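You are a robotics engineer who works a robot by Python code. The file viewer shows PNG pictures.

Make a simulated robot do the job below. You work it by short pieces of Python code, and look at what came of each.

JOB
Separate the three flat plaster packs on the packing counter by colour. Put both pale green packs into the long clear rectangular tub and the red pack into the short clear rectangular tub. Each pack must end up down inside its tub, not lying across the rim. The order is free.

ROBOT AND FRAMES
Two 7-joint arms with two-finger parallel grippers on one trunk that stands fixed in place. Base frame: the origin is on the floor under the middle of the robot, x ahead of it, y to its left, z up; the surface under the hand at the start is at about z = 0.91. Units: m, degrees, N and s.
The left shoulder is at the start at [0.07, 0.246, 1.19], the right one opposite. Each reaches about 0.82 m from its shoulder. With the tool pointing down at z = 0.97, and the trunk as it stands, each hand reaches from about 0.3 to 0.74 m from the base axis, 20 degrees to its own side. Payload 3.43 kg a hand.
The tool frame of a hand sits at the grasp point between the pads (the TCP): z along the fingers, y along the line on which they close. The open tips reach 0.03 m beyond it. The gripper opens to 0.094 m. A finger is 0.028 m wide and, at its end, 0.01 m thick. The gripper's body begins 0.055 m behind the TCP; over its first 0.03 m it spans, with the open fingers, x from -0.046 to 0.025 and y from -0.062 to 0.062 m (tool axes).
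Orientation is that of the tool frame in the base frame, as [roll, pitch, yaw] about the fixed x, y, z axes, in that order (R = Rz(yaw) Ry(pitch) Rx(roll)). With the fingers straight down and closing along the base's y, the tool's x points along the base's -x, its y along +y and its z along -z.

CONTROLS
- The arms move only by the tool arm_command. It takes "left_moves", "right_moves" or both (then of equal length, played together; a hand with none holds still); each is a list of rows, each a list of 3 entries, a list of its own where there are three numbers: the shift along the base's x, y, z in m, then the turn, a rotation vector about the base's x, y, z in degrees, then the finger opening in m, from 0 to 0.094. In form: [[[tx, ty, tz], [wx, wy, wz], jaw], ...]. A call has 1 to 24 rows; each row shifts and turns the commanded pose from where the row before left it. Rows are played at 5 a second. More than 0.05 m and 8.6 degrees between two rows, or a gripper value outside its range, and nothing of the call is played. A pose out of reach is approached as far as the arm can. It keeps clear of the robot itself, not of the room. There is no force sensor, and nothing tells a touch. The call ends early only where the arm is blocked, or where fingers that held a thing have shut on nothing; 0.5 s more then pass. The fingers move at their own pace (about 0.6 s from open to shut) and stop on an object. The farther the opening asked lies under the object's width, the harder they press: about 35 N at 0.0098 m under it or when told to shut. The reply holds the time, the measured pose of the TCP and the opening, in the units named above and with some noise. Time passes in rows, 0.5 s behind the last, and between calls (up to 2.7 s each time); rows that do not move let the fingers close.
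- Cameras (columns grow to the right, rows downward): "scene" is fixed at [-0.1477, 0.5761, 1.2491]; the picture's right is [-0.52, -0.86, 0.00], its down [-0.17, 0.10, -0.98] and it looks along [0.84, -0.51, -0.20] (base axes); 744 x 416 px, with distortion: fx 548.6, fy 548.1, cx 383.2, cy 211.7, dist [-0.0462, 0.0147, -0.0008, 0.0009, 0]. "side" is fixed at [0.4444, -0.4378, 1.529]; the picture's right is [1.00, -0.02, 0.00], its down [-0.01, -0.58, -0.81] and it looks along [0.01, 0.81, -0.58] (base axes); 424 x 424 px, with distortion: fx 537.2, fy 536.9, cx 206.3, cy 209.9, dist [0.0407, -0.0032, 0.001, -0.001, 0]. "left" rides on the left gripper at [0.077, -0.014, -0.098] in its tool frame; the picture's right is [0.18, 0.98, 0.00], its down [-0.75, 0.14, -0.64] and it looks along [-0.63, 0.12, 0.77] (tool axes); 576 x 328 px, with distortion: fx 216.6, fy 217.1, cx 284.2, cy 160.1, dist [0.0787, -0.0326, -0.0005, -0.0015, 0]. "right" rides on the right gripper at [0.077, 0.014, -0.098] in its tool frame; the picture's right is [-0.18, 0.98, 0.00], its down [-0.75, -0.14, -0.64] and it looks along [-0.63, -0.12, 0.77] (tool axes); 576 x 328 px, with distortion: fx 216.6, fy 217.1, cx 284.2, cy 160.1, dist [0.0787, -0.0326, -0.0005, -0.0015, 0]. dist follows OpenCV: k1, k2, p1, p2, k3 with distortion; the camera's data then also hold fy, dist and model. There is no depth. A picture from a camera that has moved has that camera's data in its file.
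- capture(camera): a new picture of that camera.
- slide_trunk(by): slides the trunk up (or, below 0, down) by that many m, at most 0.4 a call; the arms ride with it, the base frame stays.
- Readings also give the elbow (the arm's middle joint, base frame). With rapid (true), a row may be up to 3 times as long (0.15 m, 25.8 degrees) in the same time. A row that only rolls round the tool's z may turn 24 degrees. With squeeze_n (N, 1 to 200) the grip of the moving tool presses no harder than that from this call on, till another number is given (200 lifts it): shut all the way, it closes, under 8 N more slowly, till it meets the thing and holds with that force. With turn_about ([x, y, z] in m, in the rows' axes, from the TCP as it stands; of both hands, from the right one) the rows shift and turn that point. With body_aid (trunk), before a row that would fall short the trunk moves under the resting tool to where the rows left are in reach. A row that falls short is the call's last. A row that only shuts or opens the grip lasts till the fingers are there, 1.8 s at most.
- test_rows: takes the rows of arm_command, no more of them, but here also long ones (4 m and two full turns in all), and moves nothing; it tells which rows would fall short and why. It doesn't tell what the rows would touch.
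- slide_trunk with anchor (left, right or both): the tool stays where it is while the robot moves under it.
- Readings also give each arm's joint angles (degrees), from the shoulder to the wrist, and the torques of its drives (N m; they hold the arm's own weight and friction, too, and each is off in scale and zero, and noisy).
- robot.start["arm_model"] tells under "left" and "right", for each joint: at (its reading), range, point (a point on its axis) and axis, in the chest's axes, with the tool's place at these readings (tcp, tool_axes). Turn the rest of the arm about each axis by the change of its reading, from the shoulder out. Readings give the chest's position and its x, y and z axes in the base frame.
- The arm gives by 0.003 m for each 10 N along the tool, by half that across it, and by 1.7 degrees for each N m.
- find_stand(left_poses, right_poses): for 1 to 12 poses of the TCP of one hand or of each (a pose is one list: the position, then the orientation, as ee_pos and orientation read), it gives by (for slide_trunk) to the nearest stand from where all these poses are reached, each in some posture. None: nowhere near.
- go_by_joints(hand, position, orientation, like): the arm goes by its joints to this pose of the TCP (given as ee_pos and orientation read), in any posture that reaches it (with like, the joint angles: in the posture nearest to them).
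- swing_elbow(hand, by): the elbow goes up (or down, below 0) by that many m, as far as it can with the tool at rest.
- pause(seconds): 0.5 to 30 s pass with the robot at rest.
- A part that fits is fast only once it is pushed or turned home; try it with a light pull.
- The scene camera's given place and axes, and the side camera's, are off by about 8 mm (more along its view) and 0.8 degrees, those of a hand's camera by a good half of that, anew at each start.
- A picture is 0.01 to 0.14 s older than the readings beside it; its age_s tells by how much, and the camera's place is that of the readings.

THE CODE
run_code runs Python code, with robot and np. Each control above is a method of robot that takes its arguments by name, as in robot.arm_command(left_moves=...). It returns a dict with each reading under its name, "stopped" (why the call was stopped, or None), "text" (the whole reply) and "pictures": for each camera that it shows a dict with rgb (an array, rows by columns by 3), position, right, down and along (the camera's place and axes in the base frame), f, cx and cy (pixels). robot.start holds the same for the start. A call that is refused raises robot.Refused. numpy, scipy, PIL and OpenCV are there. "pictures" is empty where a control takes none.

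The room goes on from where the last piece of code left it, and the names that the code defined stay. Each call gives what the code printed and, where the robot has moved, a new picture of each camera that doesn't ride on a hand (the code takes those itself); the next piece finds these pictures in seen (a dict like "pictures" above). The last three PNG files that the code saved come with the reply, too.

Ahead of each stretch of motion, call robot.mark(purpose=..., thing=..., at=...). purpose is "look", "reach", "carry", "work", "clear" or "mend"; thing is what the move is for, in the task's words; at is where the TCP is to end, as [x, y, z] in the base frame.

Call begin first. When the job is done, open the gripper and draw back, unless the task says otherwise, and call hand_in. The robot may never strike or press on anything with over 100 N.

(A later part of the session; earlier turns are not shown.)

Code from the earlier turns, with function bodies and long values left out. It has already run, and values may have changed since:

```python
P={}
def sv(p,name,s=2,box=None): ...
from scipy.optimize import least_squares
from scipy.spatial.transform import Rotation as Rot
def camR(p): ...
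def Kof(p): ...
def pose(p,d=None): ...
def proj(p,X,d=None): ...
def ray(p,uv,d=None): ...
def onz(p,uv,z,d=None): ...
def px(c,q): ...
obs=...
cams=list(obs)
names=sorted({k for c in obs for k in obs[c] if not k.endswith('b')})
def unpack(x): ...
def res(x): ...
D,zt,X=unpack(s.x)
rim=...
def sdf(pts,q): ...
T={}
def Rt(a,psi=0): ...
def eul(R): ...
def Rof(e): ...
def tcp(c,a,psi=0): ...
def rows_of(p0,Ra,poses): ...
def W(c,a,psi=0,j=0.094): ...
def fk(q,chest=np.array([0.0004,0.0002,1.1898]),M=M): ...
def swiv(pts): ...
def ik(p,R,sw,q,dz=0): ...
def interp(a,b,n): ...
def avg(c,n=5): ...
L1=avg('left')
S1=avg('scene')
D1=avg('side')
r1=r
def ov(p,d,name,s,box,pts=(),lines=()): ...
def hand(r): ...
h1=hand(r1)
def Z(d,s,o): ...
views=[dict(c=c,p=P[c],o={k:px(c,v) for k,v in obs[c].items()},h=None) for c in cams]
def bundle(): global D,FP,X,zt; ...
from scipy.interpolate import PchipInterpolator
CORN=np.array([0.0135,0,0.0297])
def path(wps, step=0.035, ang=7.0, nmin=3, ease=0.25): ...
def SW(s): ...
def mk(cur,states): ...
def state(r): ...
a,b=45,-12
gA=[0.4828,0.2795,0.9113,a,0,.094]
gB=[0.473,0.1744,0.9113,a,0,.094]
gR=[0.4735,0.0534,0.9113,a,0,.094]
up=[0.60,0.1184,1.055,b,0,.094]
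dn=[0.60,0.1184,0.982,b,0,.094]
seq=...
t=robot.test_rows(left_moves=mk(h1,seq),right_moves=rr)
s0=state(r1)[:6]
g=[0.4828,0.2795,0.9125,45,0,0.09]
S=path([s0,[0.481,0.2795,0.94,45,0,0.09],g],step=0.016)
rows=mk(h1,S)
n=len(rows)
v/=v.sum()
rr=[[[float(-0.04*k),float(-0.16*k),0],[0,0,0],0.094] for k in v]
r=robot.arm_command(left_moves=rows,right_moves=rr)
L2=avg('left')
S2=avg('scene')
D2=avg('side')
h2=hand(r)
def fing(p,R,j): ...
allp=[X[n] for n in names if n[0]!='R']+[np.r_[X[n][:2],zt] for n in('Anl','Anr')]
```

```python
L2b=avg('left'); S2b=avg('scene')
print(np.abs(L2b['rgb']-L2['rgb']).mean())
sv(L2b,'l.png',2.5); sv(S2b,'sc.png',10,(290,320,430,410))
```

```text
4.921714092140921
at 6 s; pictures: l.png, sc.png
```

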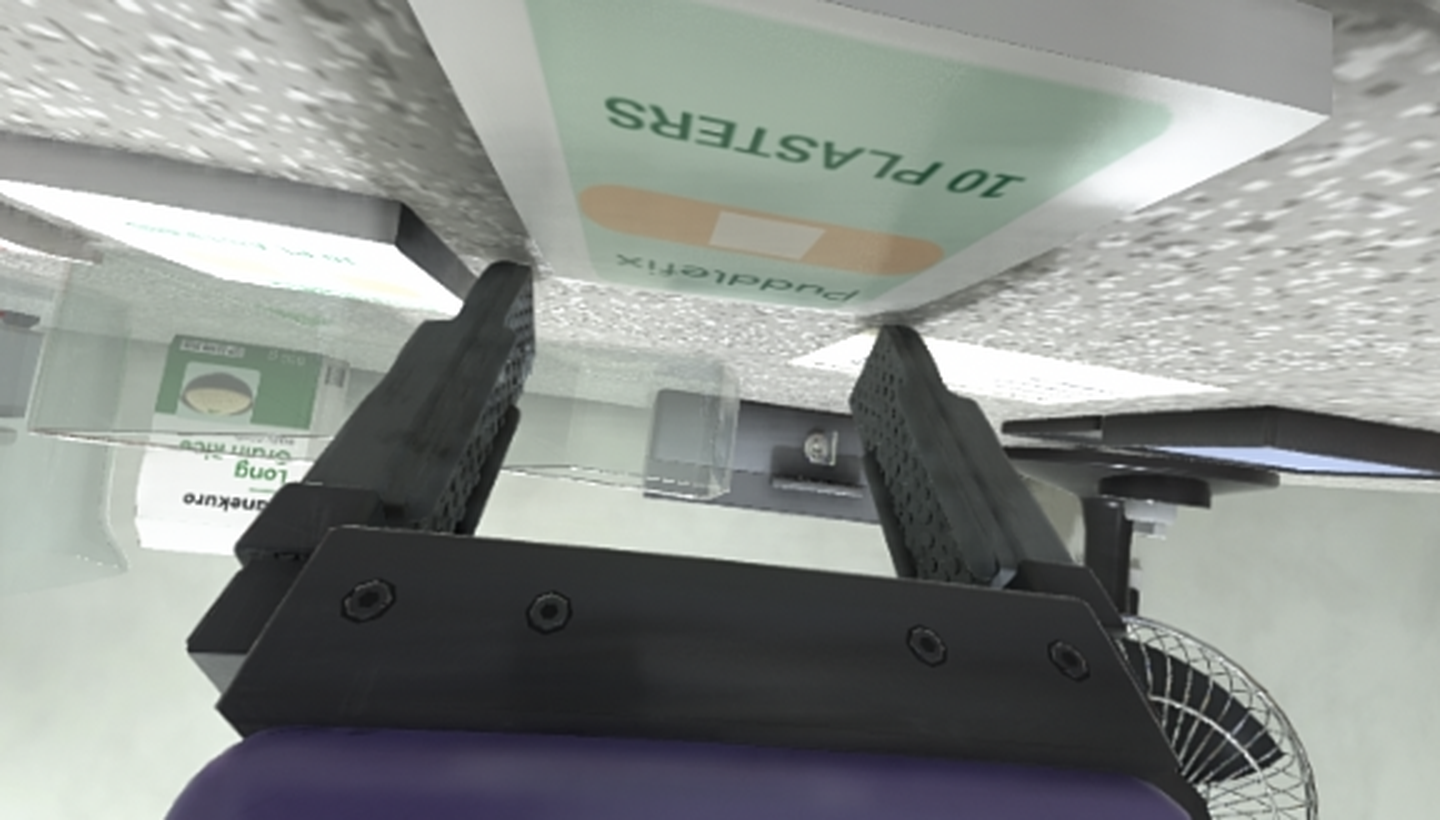

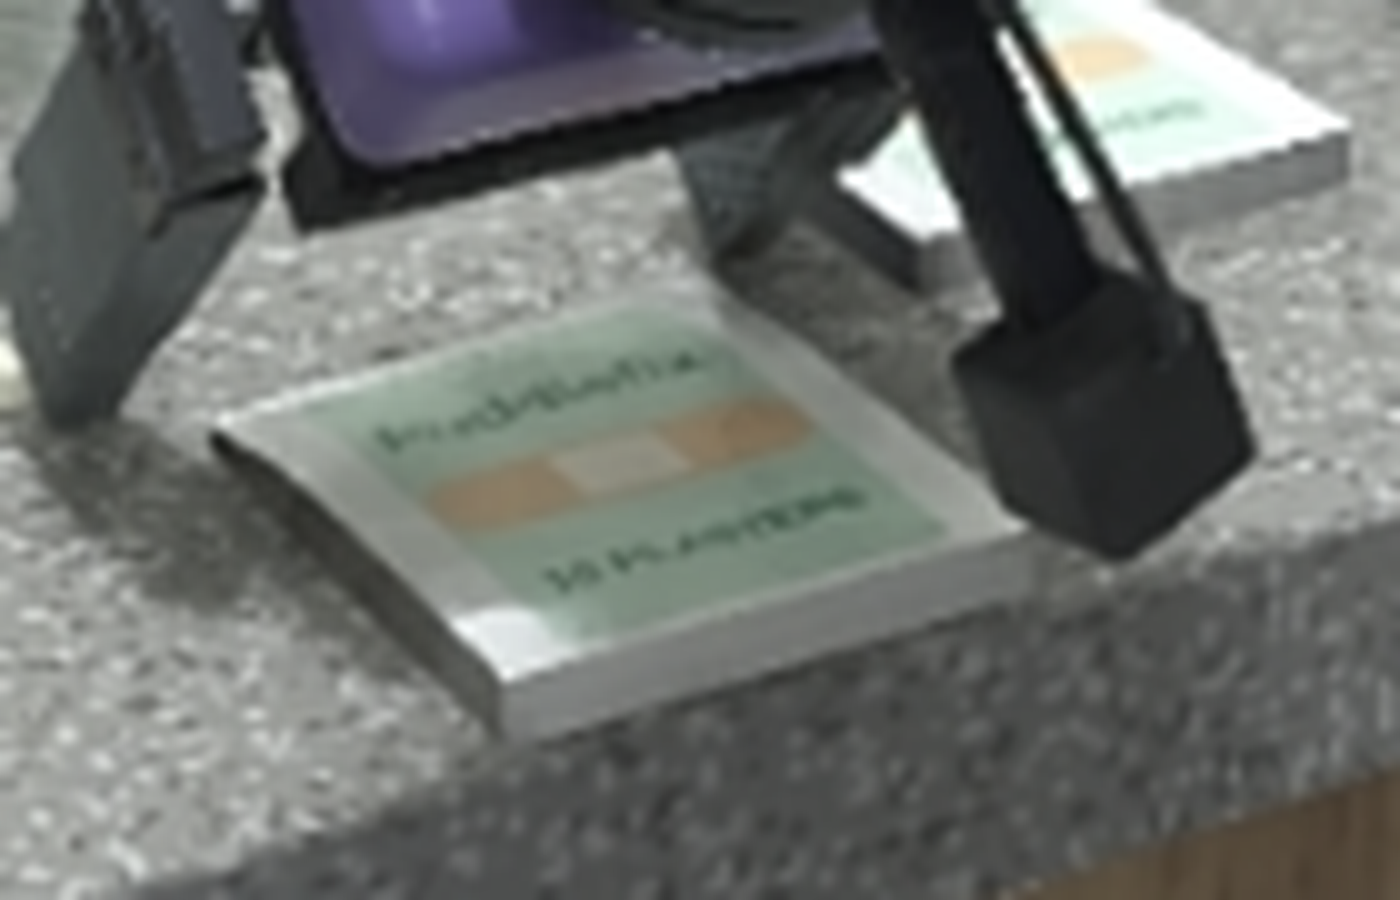

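```python
o=Z(dict(nl=(503,686),nr=(1033,530),c=(618,457)),10,(290,320))
for k,v in o.items(): print('scene',k,onz(S2b,v,0.9185+(k=='c')*0.0008,D['scene']))
print('fl',onz(S2b,Z(dict(a=(210,424)),10,(290,320))['a'],0.9155,D['scene']))
o=Z(dict(nl=(1331,116),c=(765,236),re=(408,0),re2=(490,190),le=(1150,207)),2.5,(0,0))
for k,v in o.items(): print('left',k,onz(L2b,v,0.9185+(k=='c')*0.0008,D['left']))
print('edge',onz(S2b,list(Z(dict(a=(120,895),b=(1380,522)),10,(290,320)).values()),zt,D['scene']))
qn=np.array(r['left_joint angles'])
for a in(45,40,35,30):
  for dz in(0,0.035,0.068):
    out=[]
    for z in(0.9115,0.94):
        w=W([0.394,0.28,z],a); q,c,pts=ik(w[0],w[1],55,qn,dz); out.append(np.round(q))
    print(a,dz,*out)
```

```text
scene nl [[0.3819 0.3174 0.9185]]
scene nr [[0.3819 0.2431 0.9185]]
scene c [[0.4253 0.279  0.9193]]
fl [[0.4684 0.3172 0.9155]]
left nl [[0.3849 0.318  0.9185]]
left c [[0.4266 0.2796 0.9193]]
left re [[0.3949 0.2411 0.9185]]
left re2 [[0.4307 0.2383 0.9185]]
left le [[0.4025 0.3192 0.9185]]
edge [[0.376  0.3692 0.9101]
 [0.3737 0.1955 0.9101]]
45 0 [ 159.   60.  -14.  152. -156.  -59.  130.] [ 170.   58.  -19.  155. -149.  -56.  124.]
45 0.035 [ 144.   62.   -7.  148. -162.  -63.  134.] [ 156.   60.  -13.  151. -157.  -60.  131.]
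45 0.068 [ 130.   63.    1.  143. -167.  -65.  138.] [ 142.   62.   -6.  147. -163.  -63.  135.]
40 0 [ 160.   59.  -11.  151. -145.  -55.  121.] [ 171.   58.  -15.  153. -137.  -52.  115.]
40 0.035 [ 147.   61.   -6.  147. -153.  -58.  127.] [ 158.   60.  -11.  150. -147.  -55.  123.]
40 0.068 [ 133.   62.    1.  143. -159.  -60.  131.] [ 145.   61.   -5.  146. -154.  -58.  128.]
35 0 [ 161.   59.   -8.  149. -133.  -52.  112.] [ 171.   57.  -11.  151. -124.  -50.  106.]
35 0.035 [ 148.   60.   -3.  145. -142.  -54.  119.] [ 159.   59.   -7.  148. -135.  -52.  114.]
35 0.068 [ 135.   61.    3.  142. -149.  -56.  124.] [ 146.   60.   -2.  145. -143.  -54.  120.]
30 0 [ 160.   58.   -4.  146. -121.  -50.  103.] [ 169.   57.   -7.  148. -112.  -50.   97.]
30 0.035 [ 148.   59.   -0.  143. -131.  -51.  110.] [ 158.   58.   -4.  146. -123.  -50.  105.]
30 0.068 [ 137.   60.    5.  140. -138.  -52.  115.] [ 147.   59.    1.  143. -132.  -51.  111.]
at 6 s; pictures: none, as the robot has not moved
```

```python
s0=state(r)[:6]
g=[0.446,0.280,0.9122,0,0,0.09]
S=path([s0,[0.468,0.2803,0.924,27,0,0.09],[0.449,0.280,0.921,5,0,0.09],g],ang=7.5)
rows=mk(hand(r),S)
fut=mk(SW(g),[[0.46,0.27,0.98,5,0,.06],[0.56,0.16,1.04,35,0,.06],[0.65,0.1184,1.04,48,0,.06],[0.65,0.1184,0.977,48,0,.06],[0.6,0.125,1.0,46,0,.09],[0.49,0.17,0.98,45,0,.09],gB])
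print(len(rows),robot.test_rows(left_moves=rows+fut)['text'])
robot.mark(purpose='mend',thing='first pale green pack',at=list(map(float,SW(g)[0])))
r=robot.arm_command(left_moves=rows); print(r['stopped'],r['left_joint angles'],state(r))
L3=avg('left'); S3=avg('scene'); r3=r
def packbox(xn,yc,z=0.9185): return np.array([[xn,yc-.037,z],[xn,yc+.037,z],[xn+.085,yc+.037,z-.003],[xn+.085,yc-.037,z-.003],[xn,yc-.037,z]])
ln=fing(*hand(r),r['left_opening'])+[packbox(0.385,0.280),packbox(0.4623,0.1744)]
ov(L3,D['left'],'l.png',2.5,(0,0,576,328),[],ln)
ov(S3,D['scene'],'sc.png',8,(260,280,440,410),[],ln)
```

```text
9 every row is in reach
None [139.8, 37.3, 16.2, 113.1, -45.3, -53.6, 51.5] [ 0.4475  0.2807  0.912   0.2    -0.201   0.0903 -0.3   ]
at 8 s; pictures: scene, side, l.png, sc.png
```

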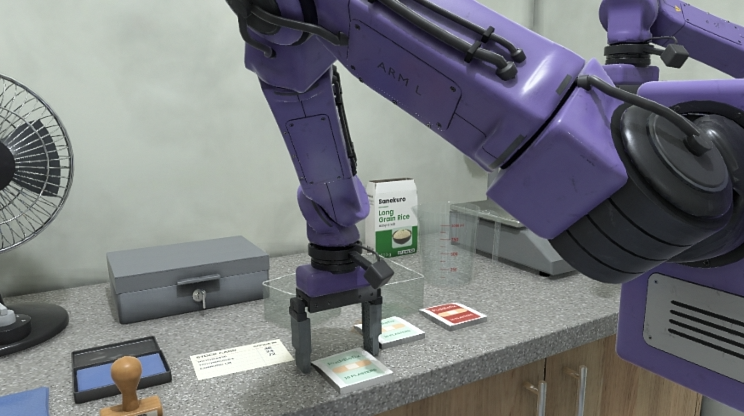

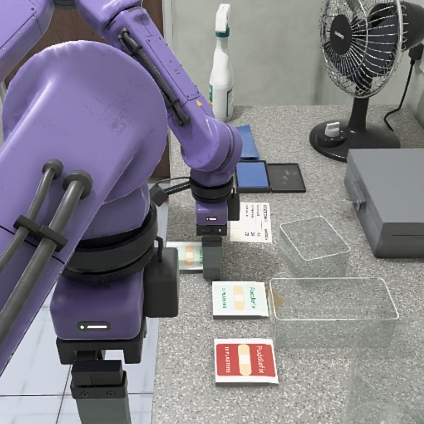

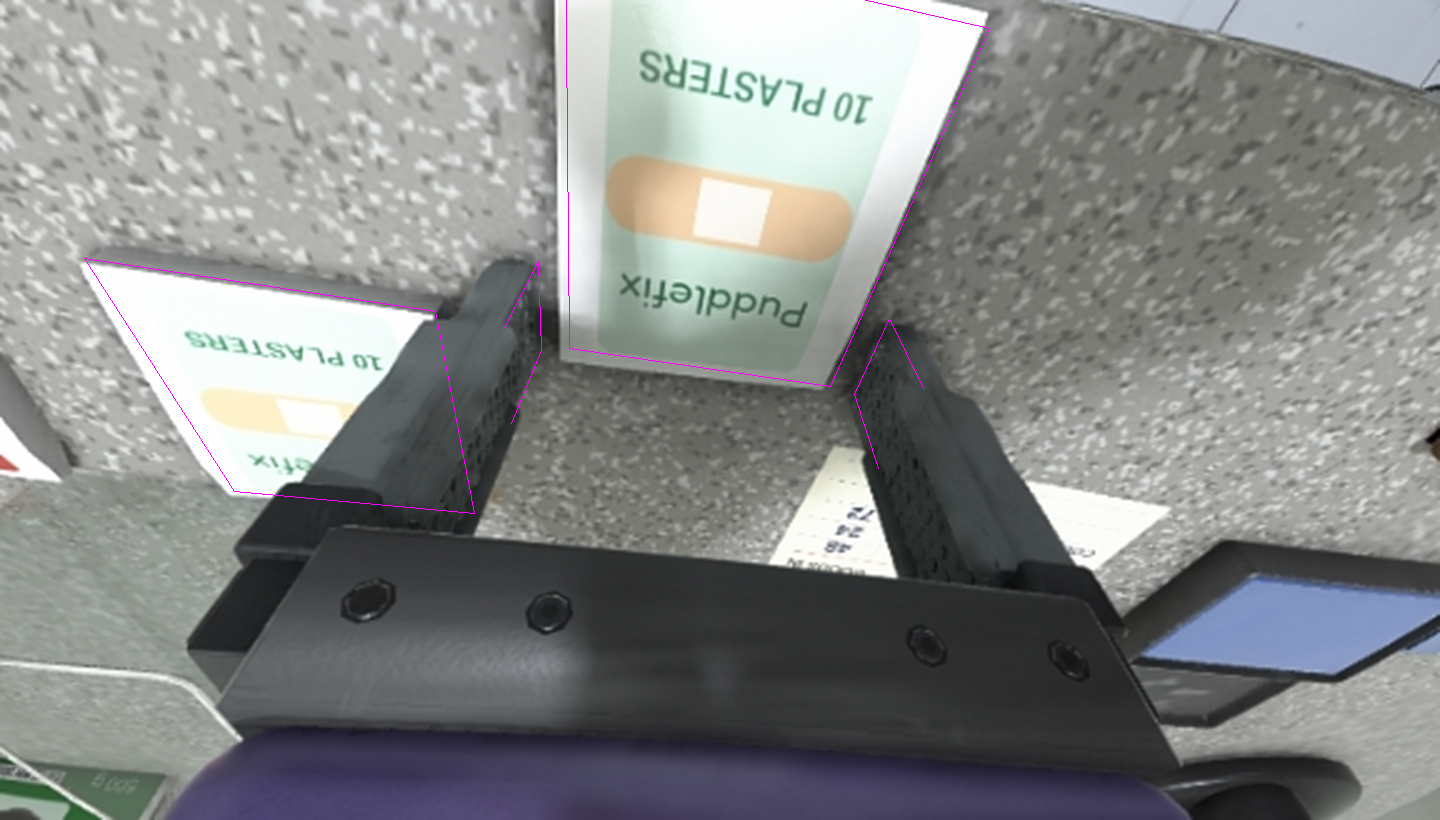

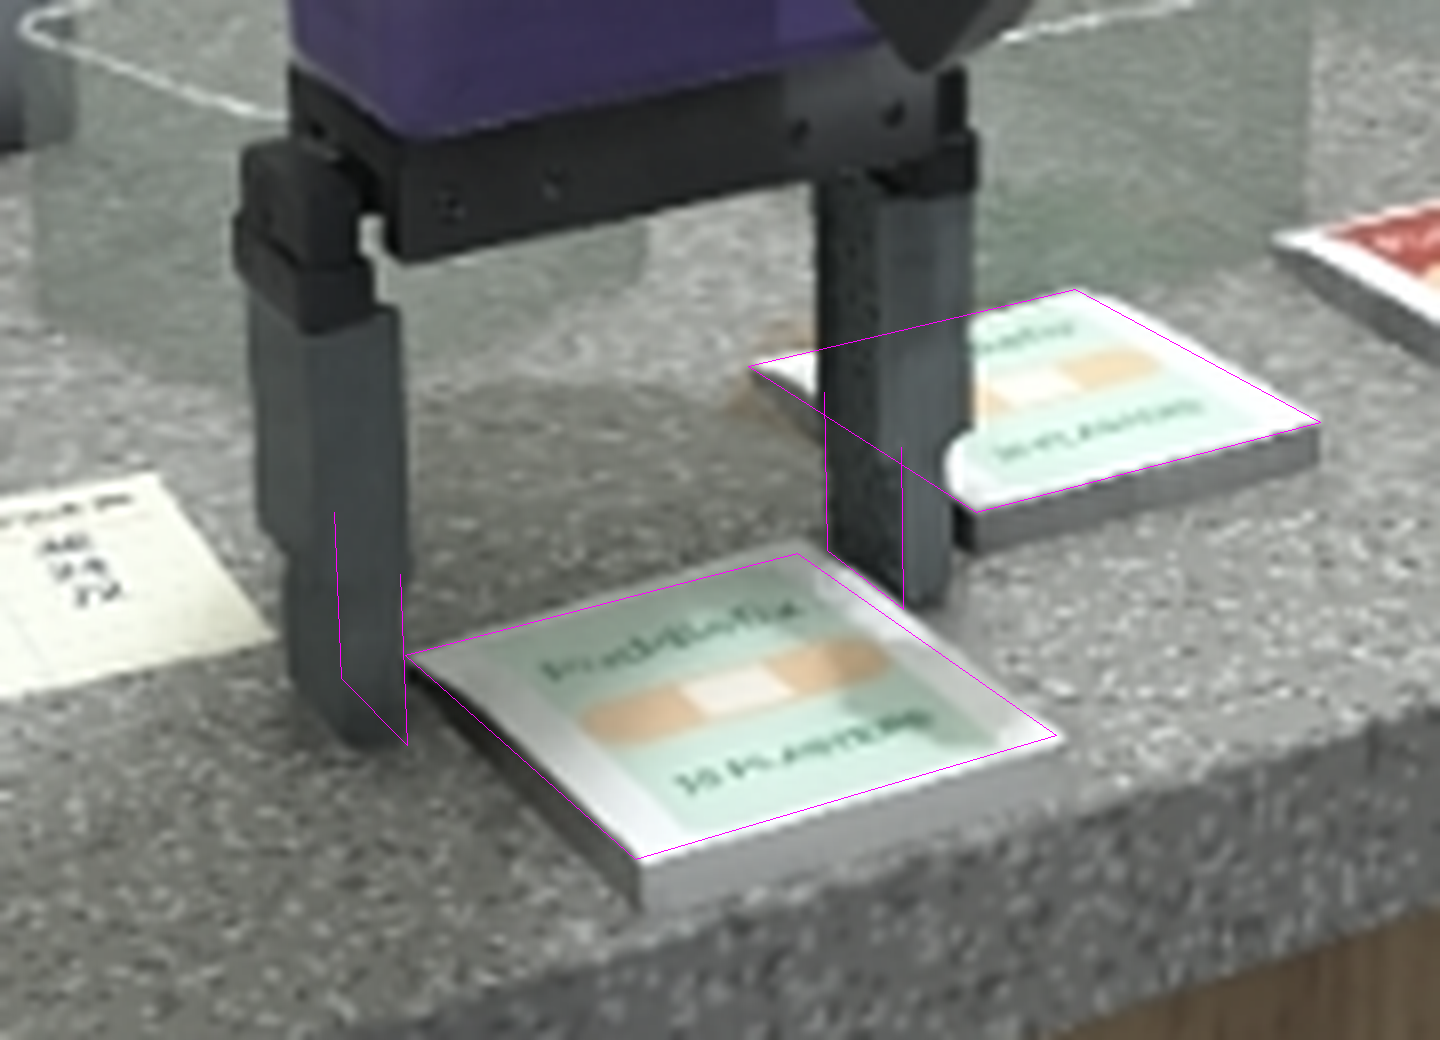

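```python
robot.mark(purpose='reach',thing='first pale green pack',at=list(map(float,hand(r)[0]+[-0.002,-0.001,0])))
r=robot.arm_command(left_moves=[[[-0.002,-0.001,0],[0,0,0],0.084],[[0,0,0],[0,0,0],0.06]],squeeze_n=18)
print(r['stopped'],state(r))
def rimline(q,z=None,ins=0):
    cx,cy,a,hl,hw=q[:5]; u=np.array([np.cos(a),np.sin(a)]); v=np.array([-np.sin(a),np.cos(a)])
    c=[np.r_[np.array([cx,cy])+i*(hl-ins)*u+j*(hw-ins)*v,q[5] if z is None else z] for i,j in((-1,-1),(1,-1),(1,1),(-1,1),(-1,-1))]
    return np.concatenate([np.linspace(c[i],c[i+1],8) for i in range(4)])
if 0.068<r['left_opening']<0.079:
    hg=hand(r); s0=state(r)[:6]; s0[5]=0.06
    g=[0.66,0.1184,1.034,47,0,0.06]
    S=path([s0,[0.453,0.277,0.96,1,0,.06],[0.535,0.2,1.028,21,0,.06],g],step=0.032)
    robot.mark(purpose='carry',thing='first pale green pack',at=list(map(float,tcp([0.66,0.1184,0.976],47))))
    r=robot.arm_command(left_moves=mk(hand(r),S)); print(len(S),r['stopped'],r['left_joint angles'],state(r))
L4=avg('left'); S4=avg('scene'); D4=avg('side'); r4=r
ln=fing(*hand(r),r['left_opening'])+[rimline(T['L']),rimline(T['S'])]
ov(L4,D['left'],'l.png',2.5,(0,0,576,328),[],ln[:3])
ov(S4,D['scene'],'sc.png',6,(250,180,500,380),[],ln)
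ov(D4,D['side'],'s.png',5,(180,170,424,400),[],ln)
```

```text
None [ 0.4443  0.2793  0.9128  0.2    -0.101   0.0719 -0.3   ]
13 None [143.8, -7.1, 15.5, 97.3, -85.7, -17.0, 103.0] [ 0.6602  0.1152  1.0339 46.801  -0.0084  0.0719  0.2738]
at 12 s; pictures: scene, side, l.png, sc.png, s.png
```

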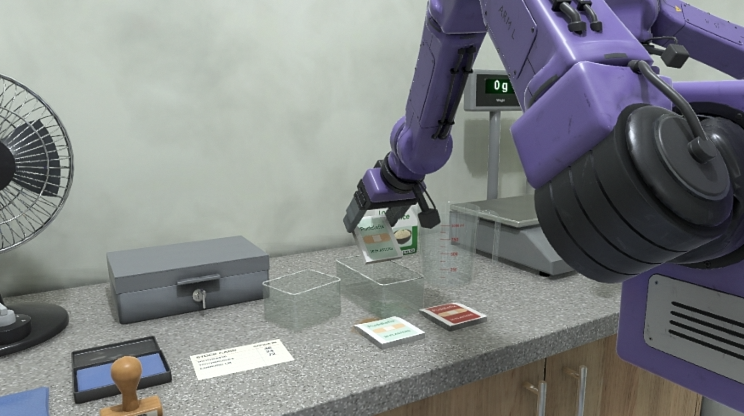

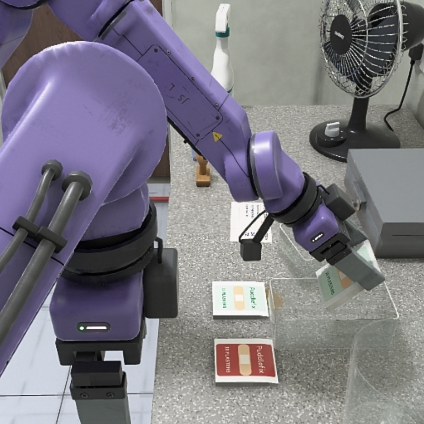

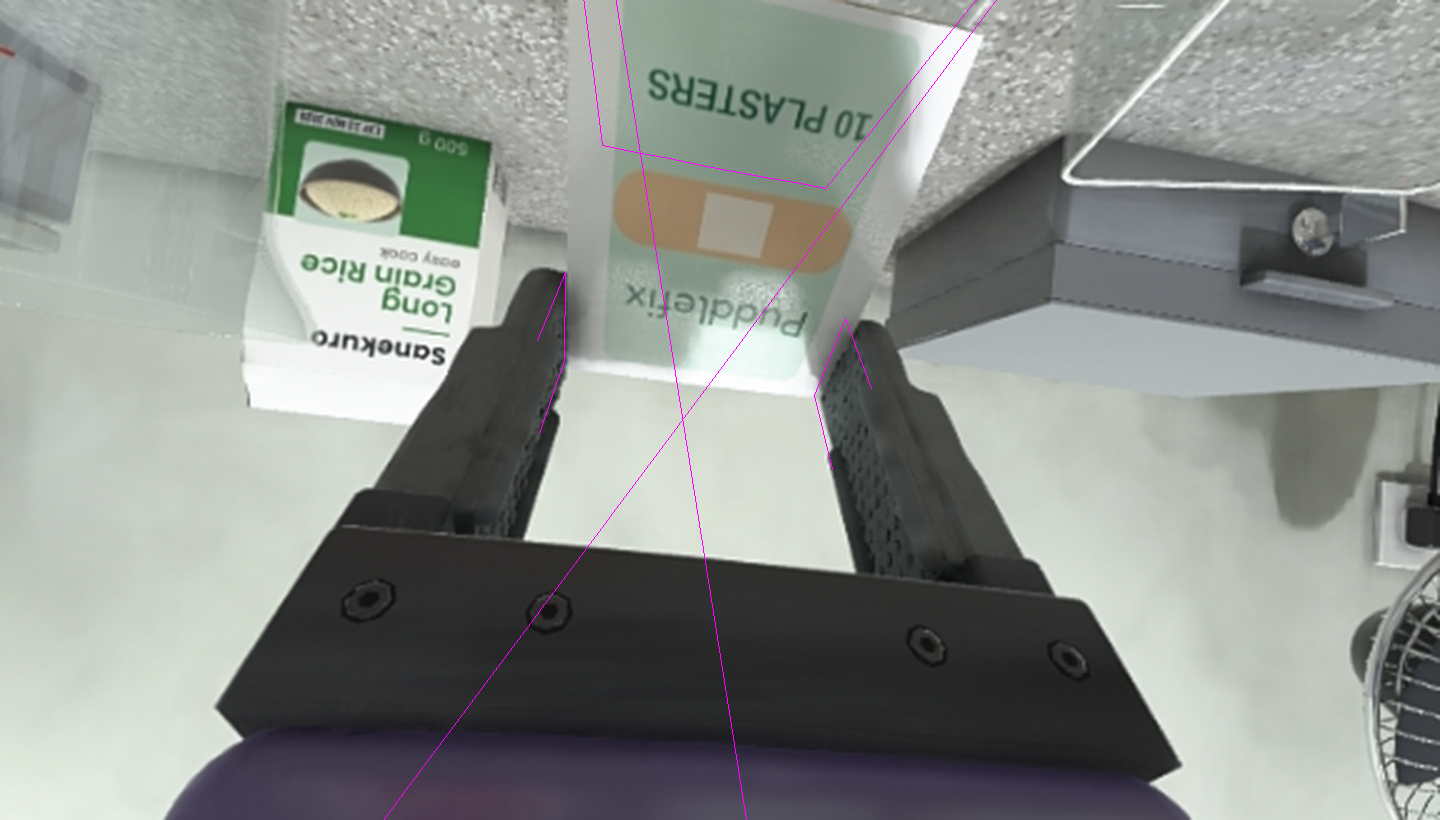

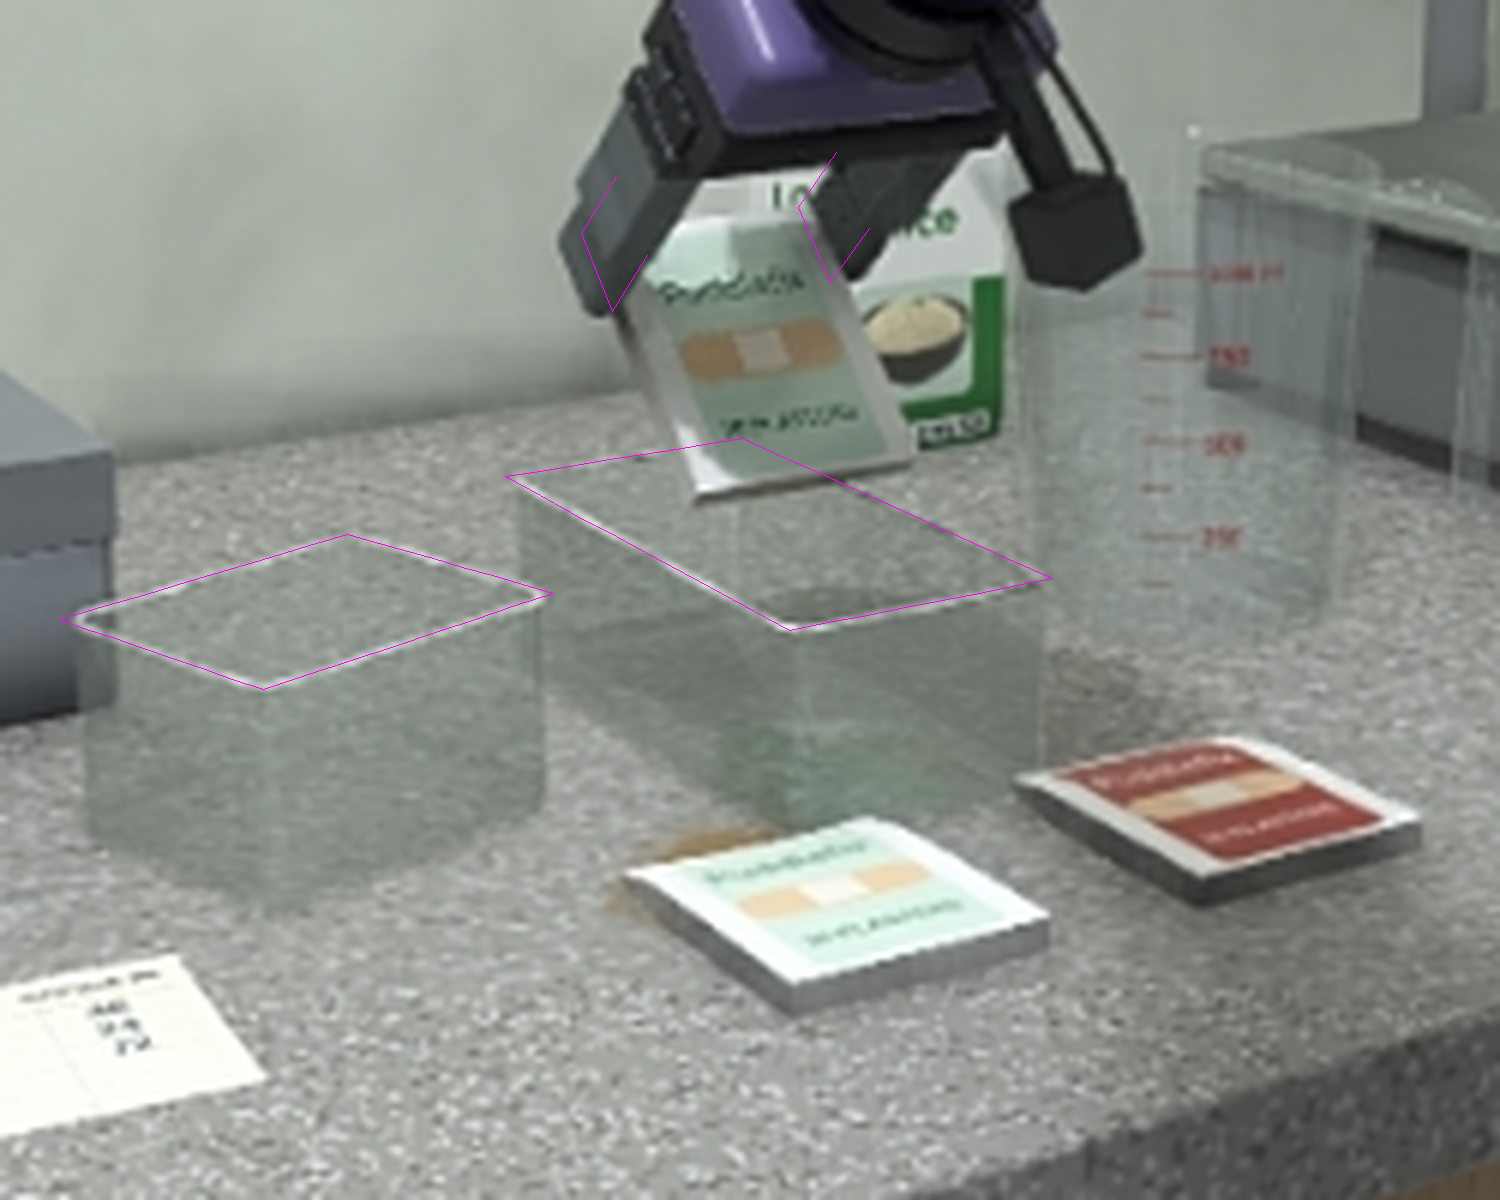

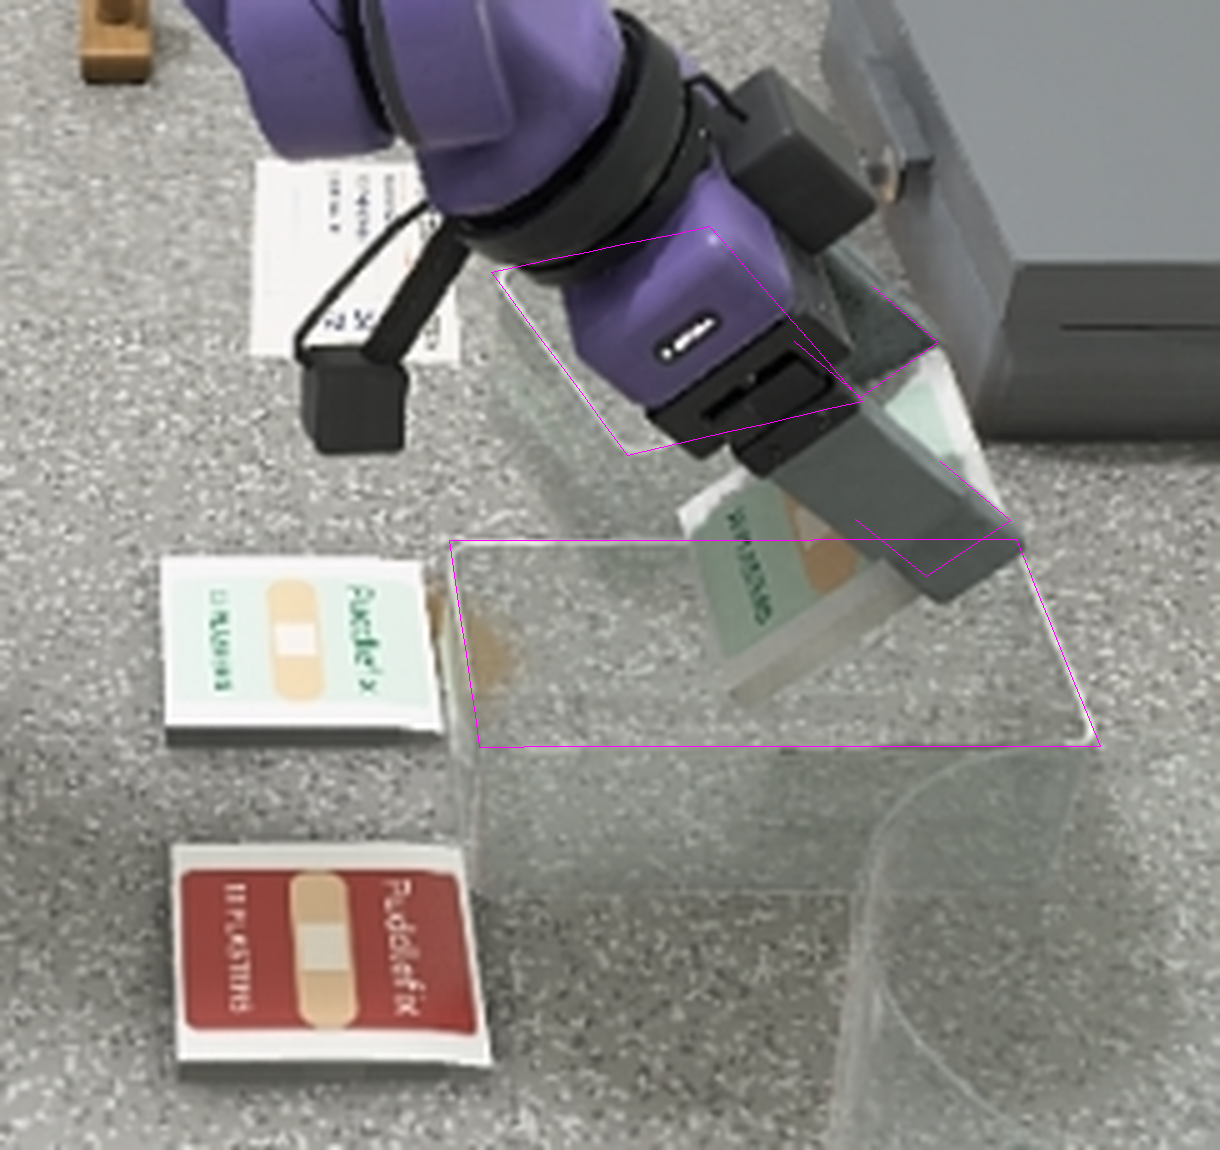

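```python
def tri(L):
    A=np.zeros((3,3)); b=np.zeros(3); rs=[]
    for p,uv,d in L:
        t,v=ray(p,uv,d); v=v[0]/np.linalg.norm(v[0]); Mx=np.eye(3)-np.outer(v,v); A+=Mx; b+=Mx@t; rs.append((Mx,t))
    x=np.linalg.solve(A,b); return x,[round(float(np.linalg.norm(m@(x-t))*1000),1) for m,t in rs]
def z1(q,s,o=(0,0)): return np.array(q,float)/s+np.array(o)-0.5
print('l',tri([(L4,z1((983,37),2.5),D['left']),(S4,z1((698,494),6,(250,180)),D['scene']),(D4,z1((679,513),5,(180,170)),D['side'])]))
print('r',tri([(S4,z1((913,457),6,(250,180)),D['scene']),(D4,z1((722,668),5,(180,170)),D['side'])]))
print('c',tri([(L4,z1((735,225),2.5),D['left']),(S4,z1((762,349),6,(250,180)),D['scene'])]))
print('rim l',onz(L4,z1((980,10),2.5),0.972,D['left']))
print('rim side',onz(D4,[z1(q,5,(180,170)) for q in((600,543),(600,748),(1000,745))],0.972,D['side']))
q=np.array(r['left_joint angles']); print('sw',swiv(fk(q)[2]))
for sw in(0,10,20,30):
    w=W([0.66,0.1184,0.977],47); print(sw,np.round(ik(w[0],w[1],sw,q)[0]))
seq=[[0.66,0.1184,0.977,47,0,.06],[0.62,0.122,1.0,46,0,.09],[0.5,0.165,0.985,45,0,.09],gB,[0.47,0.174,0.96,40,0,.094],[0.52,0.15,1.05,12,0,.094],up,dn]
print(robot.test_rows(left_moves=mk(hand(r),seq))['text'])
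ov(L4,D['left'],'l.png',2.5,(0,0,576,328),[],[rimline(T['S'])[:10]])
```

```text
l (array([0.6127, 0.1521, 0.9917]), [1.8, 0.8, 1.3])
r (array([0.6113, 0.0829, 0.9937]), [2.1, 2.1])
c (array([0.6367, 0.1163, 1.0235]), [0.2, 0.2])
rim l [[0.6303 0.1624 0.972 ]]
rim side [[0.593  0.1591 0.972 ]
 [0.5802 0.0766 0.972 ]
 [0.6903 0.0768 0.972 ]]
sw 3.533638191345766
0 [ 137.  -11.   12.   97. -115.  -16.  135.]
10 [ 135.   -4.   18.   97. -110.  -23.  126.]
20 [ 132.    4.   24.   97. -108.  -30.  120.]
30 [ 129.   11.   30.   97. -108.  -38.  115.]
every row is in reach
at 12 s; pictures: scene, side, l.png
```

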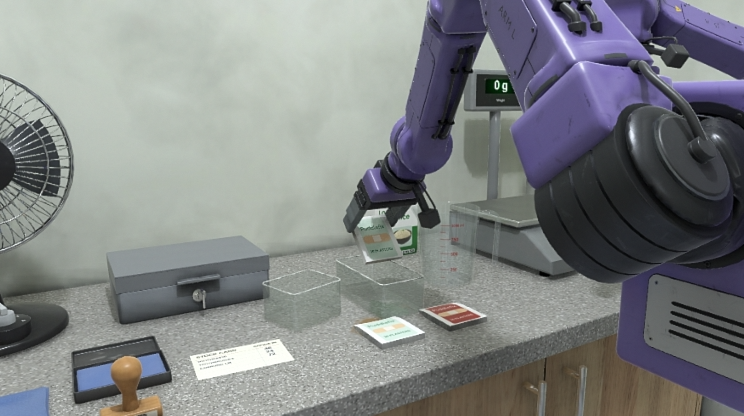

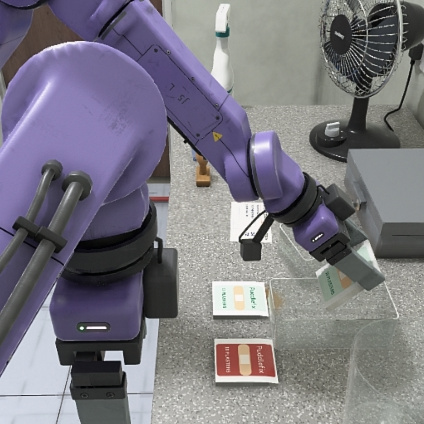

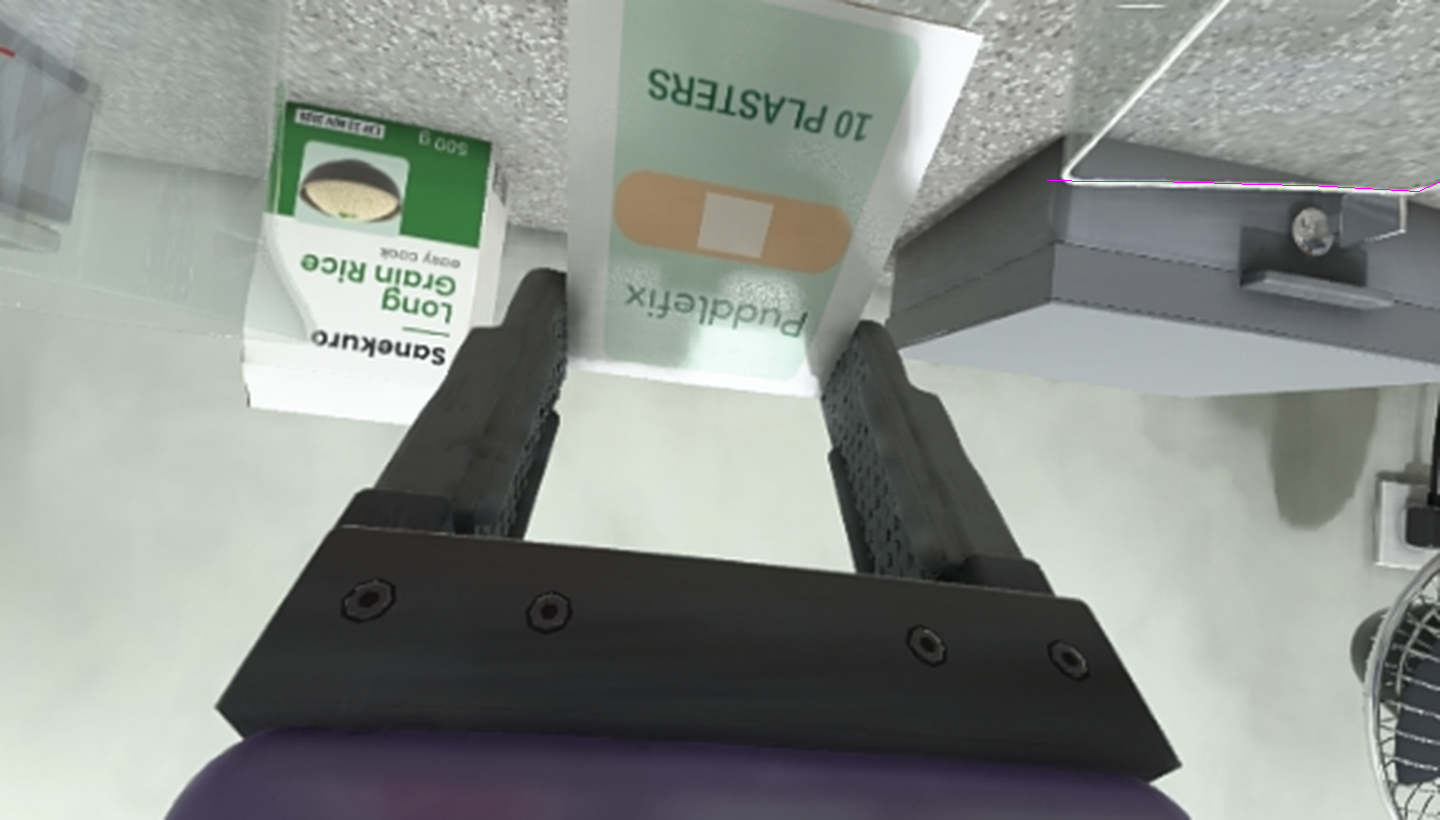

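```python
s0=state(r)[:6]; s0[5]=0.06
g=[0.66,0.1185,0.9762,47,-0.2,0.06]
S=path([s0,[0.66,0.1185,1.023,47,-0.2,.06],g],step=0.012)
robot.mark(purpose='carry',thing='first pale green pack',at=list(map(float,SW(g)[0])))
r=robot.arm_command(left_moves=mk(hand(r),S)); print(len(S),r['stopped'],r['left_joint angles'],state(r))
def look(tag=''):
    global Lx,Sx,Dx
    Lx=avg('left',3); Sx=avg('scene',3); Dx=avg('side',3)
    pts=np.concatenate([rimline(T['L']),rimline(T['S'])])
    sv(Lx,'l.png',2.5); ov(Sx,D['scene'],'sc.png',6,(250,180,500,380),pts); ov(Dx,D['side'],'s.png',5,(180,170,424,400),pts)
look()
```

```text
8 None [135.5, -4.6, 16.6, 97.0, -111.1, -21.9, 127.4] [ 0.659   0.1203  0.9771 47.2006  0.0201  0.0719  0.2038]
at 14 s; pictures: scene, side, l.png, sc.png, s.png
```

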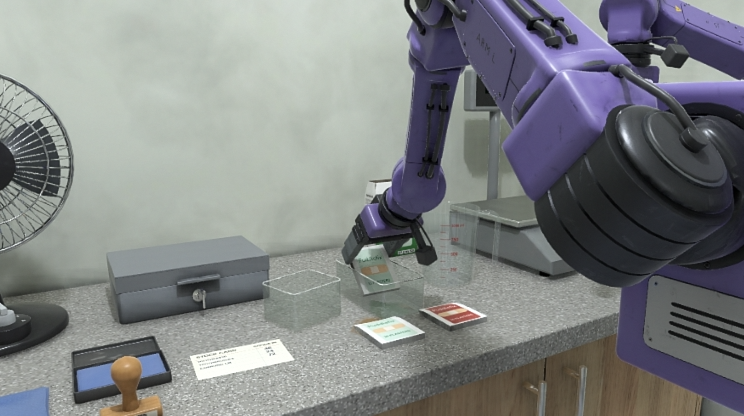

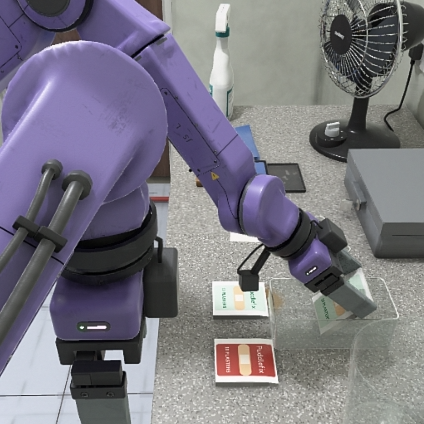

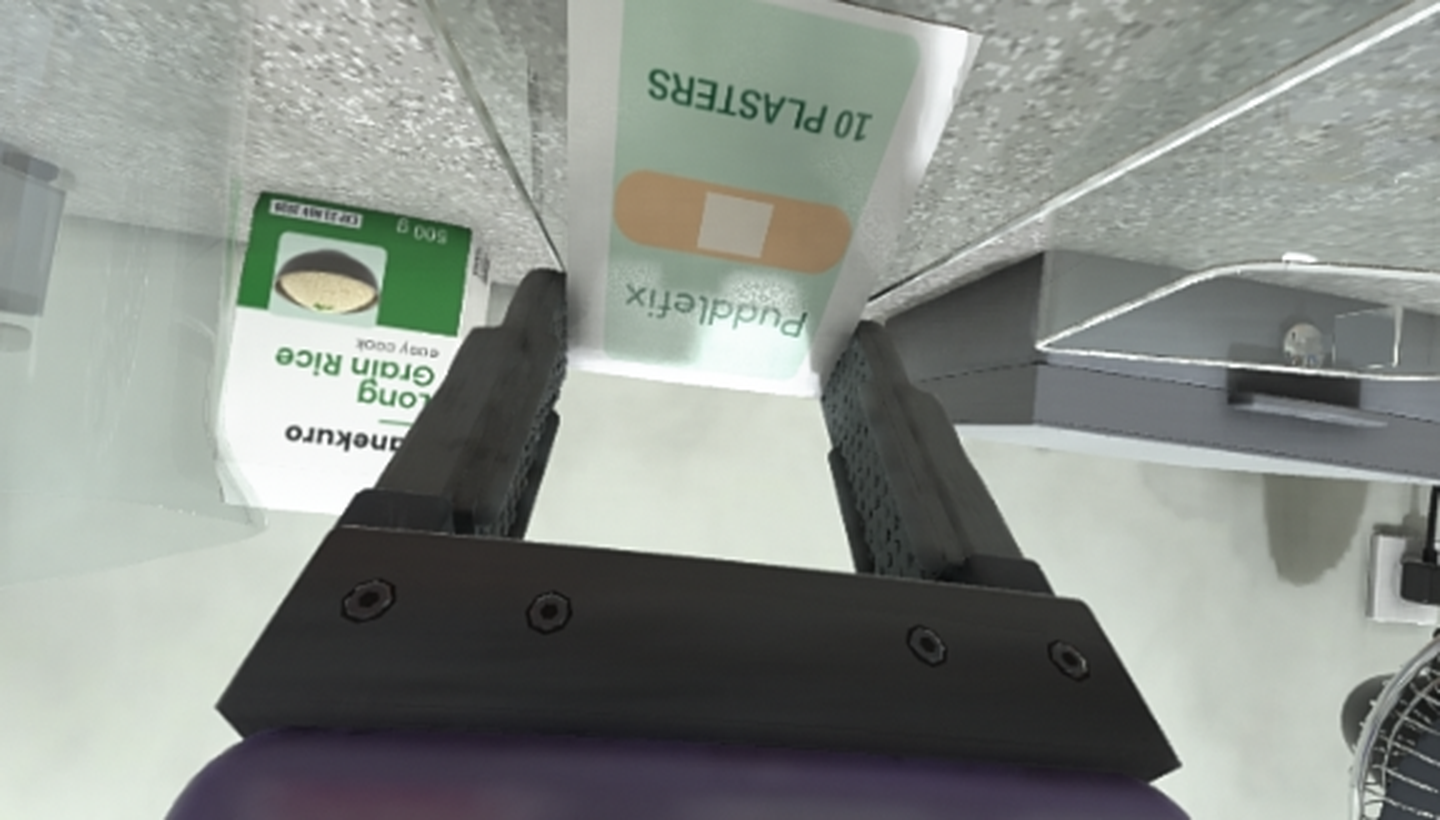

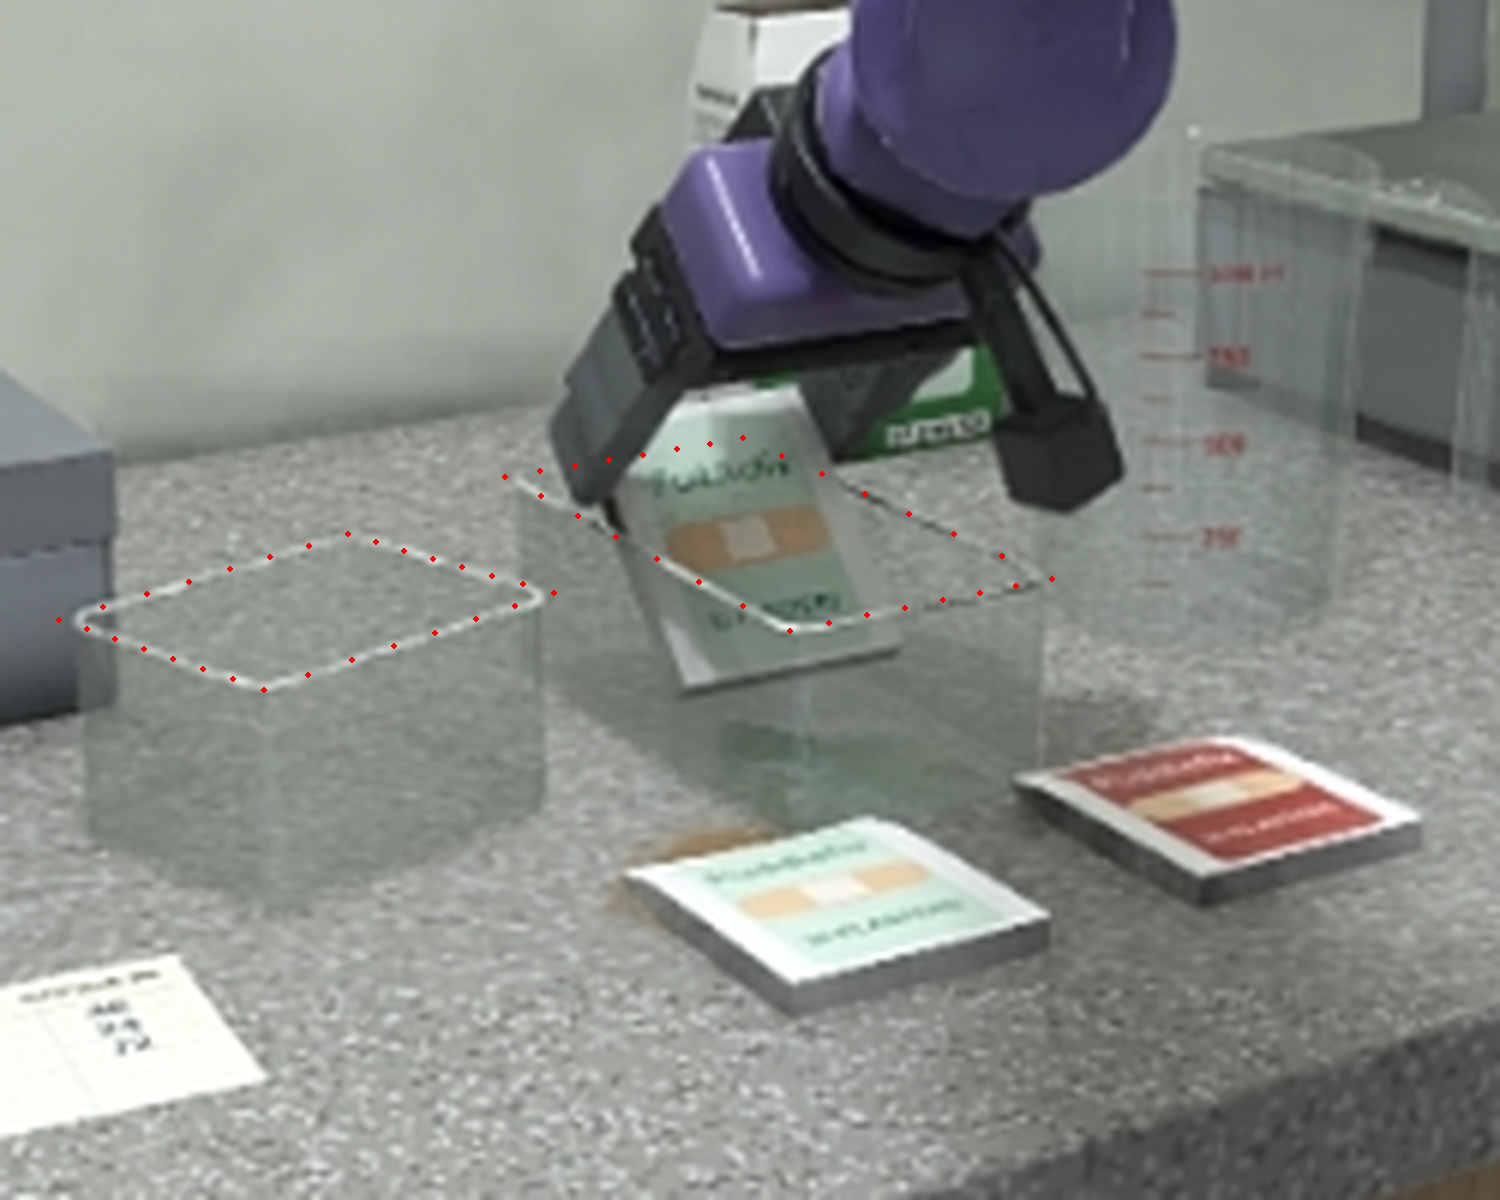

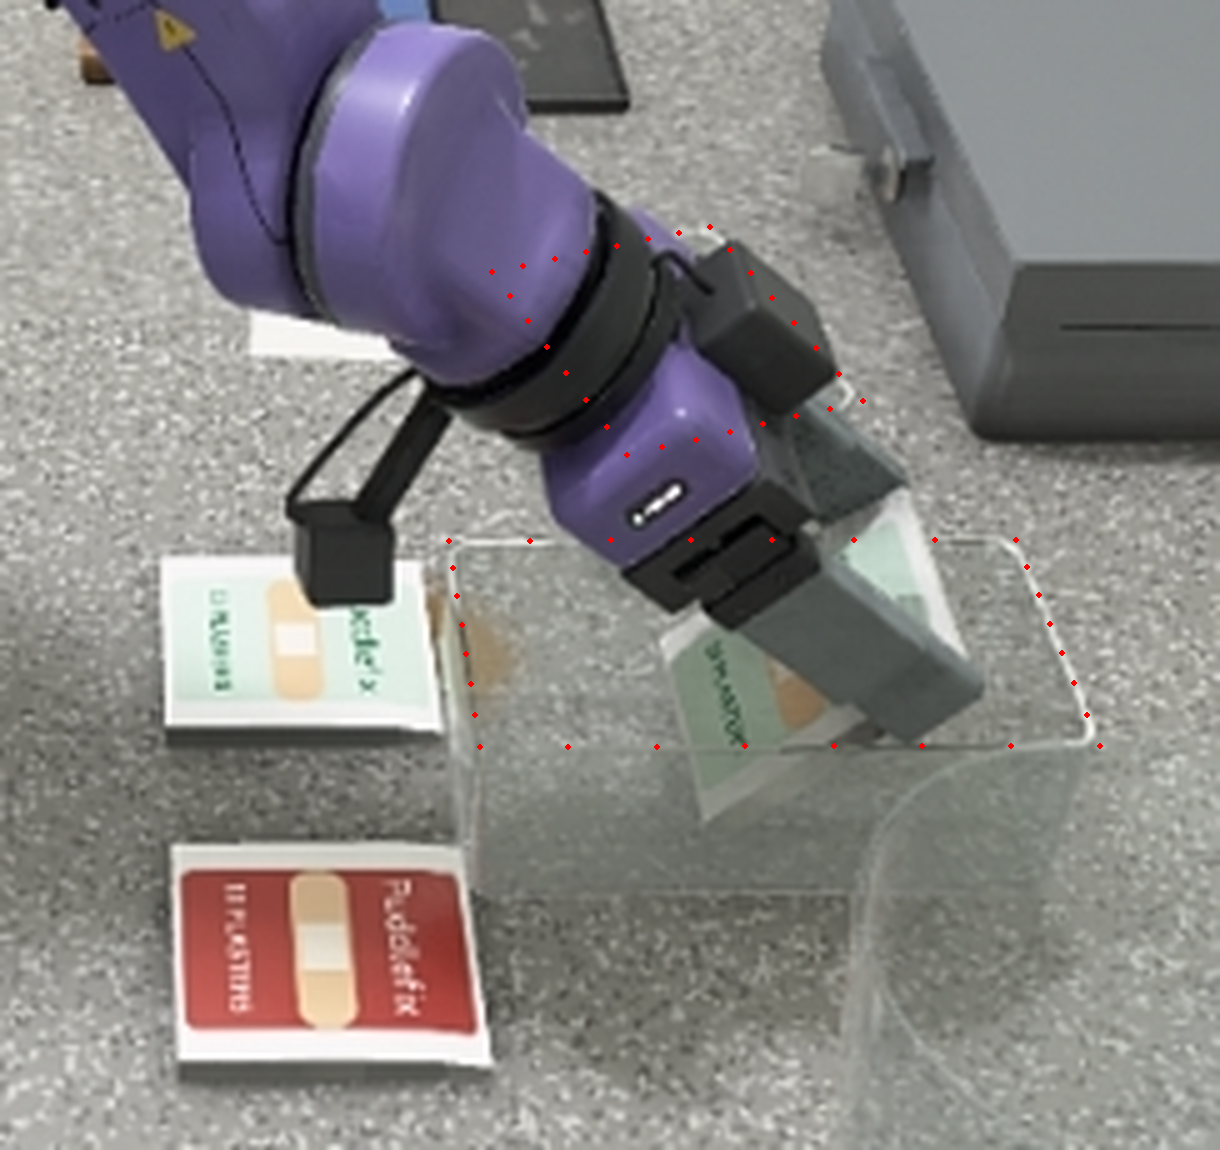

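```python
for z in(0.970,0.972,0.974): print(z,onz(Lx,[z1(q,2.5) for q in((426,5),(492,135),(550,245),(1420,10),(1200,128),(920,275))],z,D['left'])[:,:2].tolist().__repr__()[:0],onz(Lx,[z1(q,2.5) for q in((426,5),(492,135),(550,245),(1420,10),(1200,128),(920,275))],z,D['left'])[:,1])
robot.mark(purpose='clear',thing='first pale green pack',at=list(map(float,hand(r)[0])))
r=robot.arm_command(left_moves=[[[0,0,0],[0,0,0],0.09]]); print(r['stopped'],state(r)); look()
```

```text
0.97  [0.0772 0.0769 0.0769 0.1651 0.1655 0.1655]
0.972  [0.0786 0.0783 0.0783 0.1623 0.1627 0.1627]
0.974  [0.08   0.0797 0.0797 0.1595 0.1598 0.1598]
None [ 0.6592  0.1201  0.9769 47.2006  0.0201  0.0898  0.2038]
at 15 s; pictures: scene, side, l.png, sc.png, s.png
```

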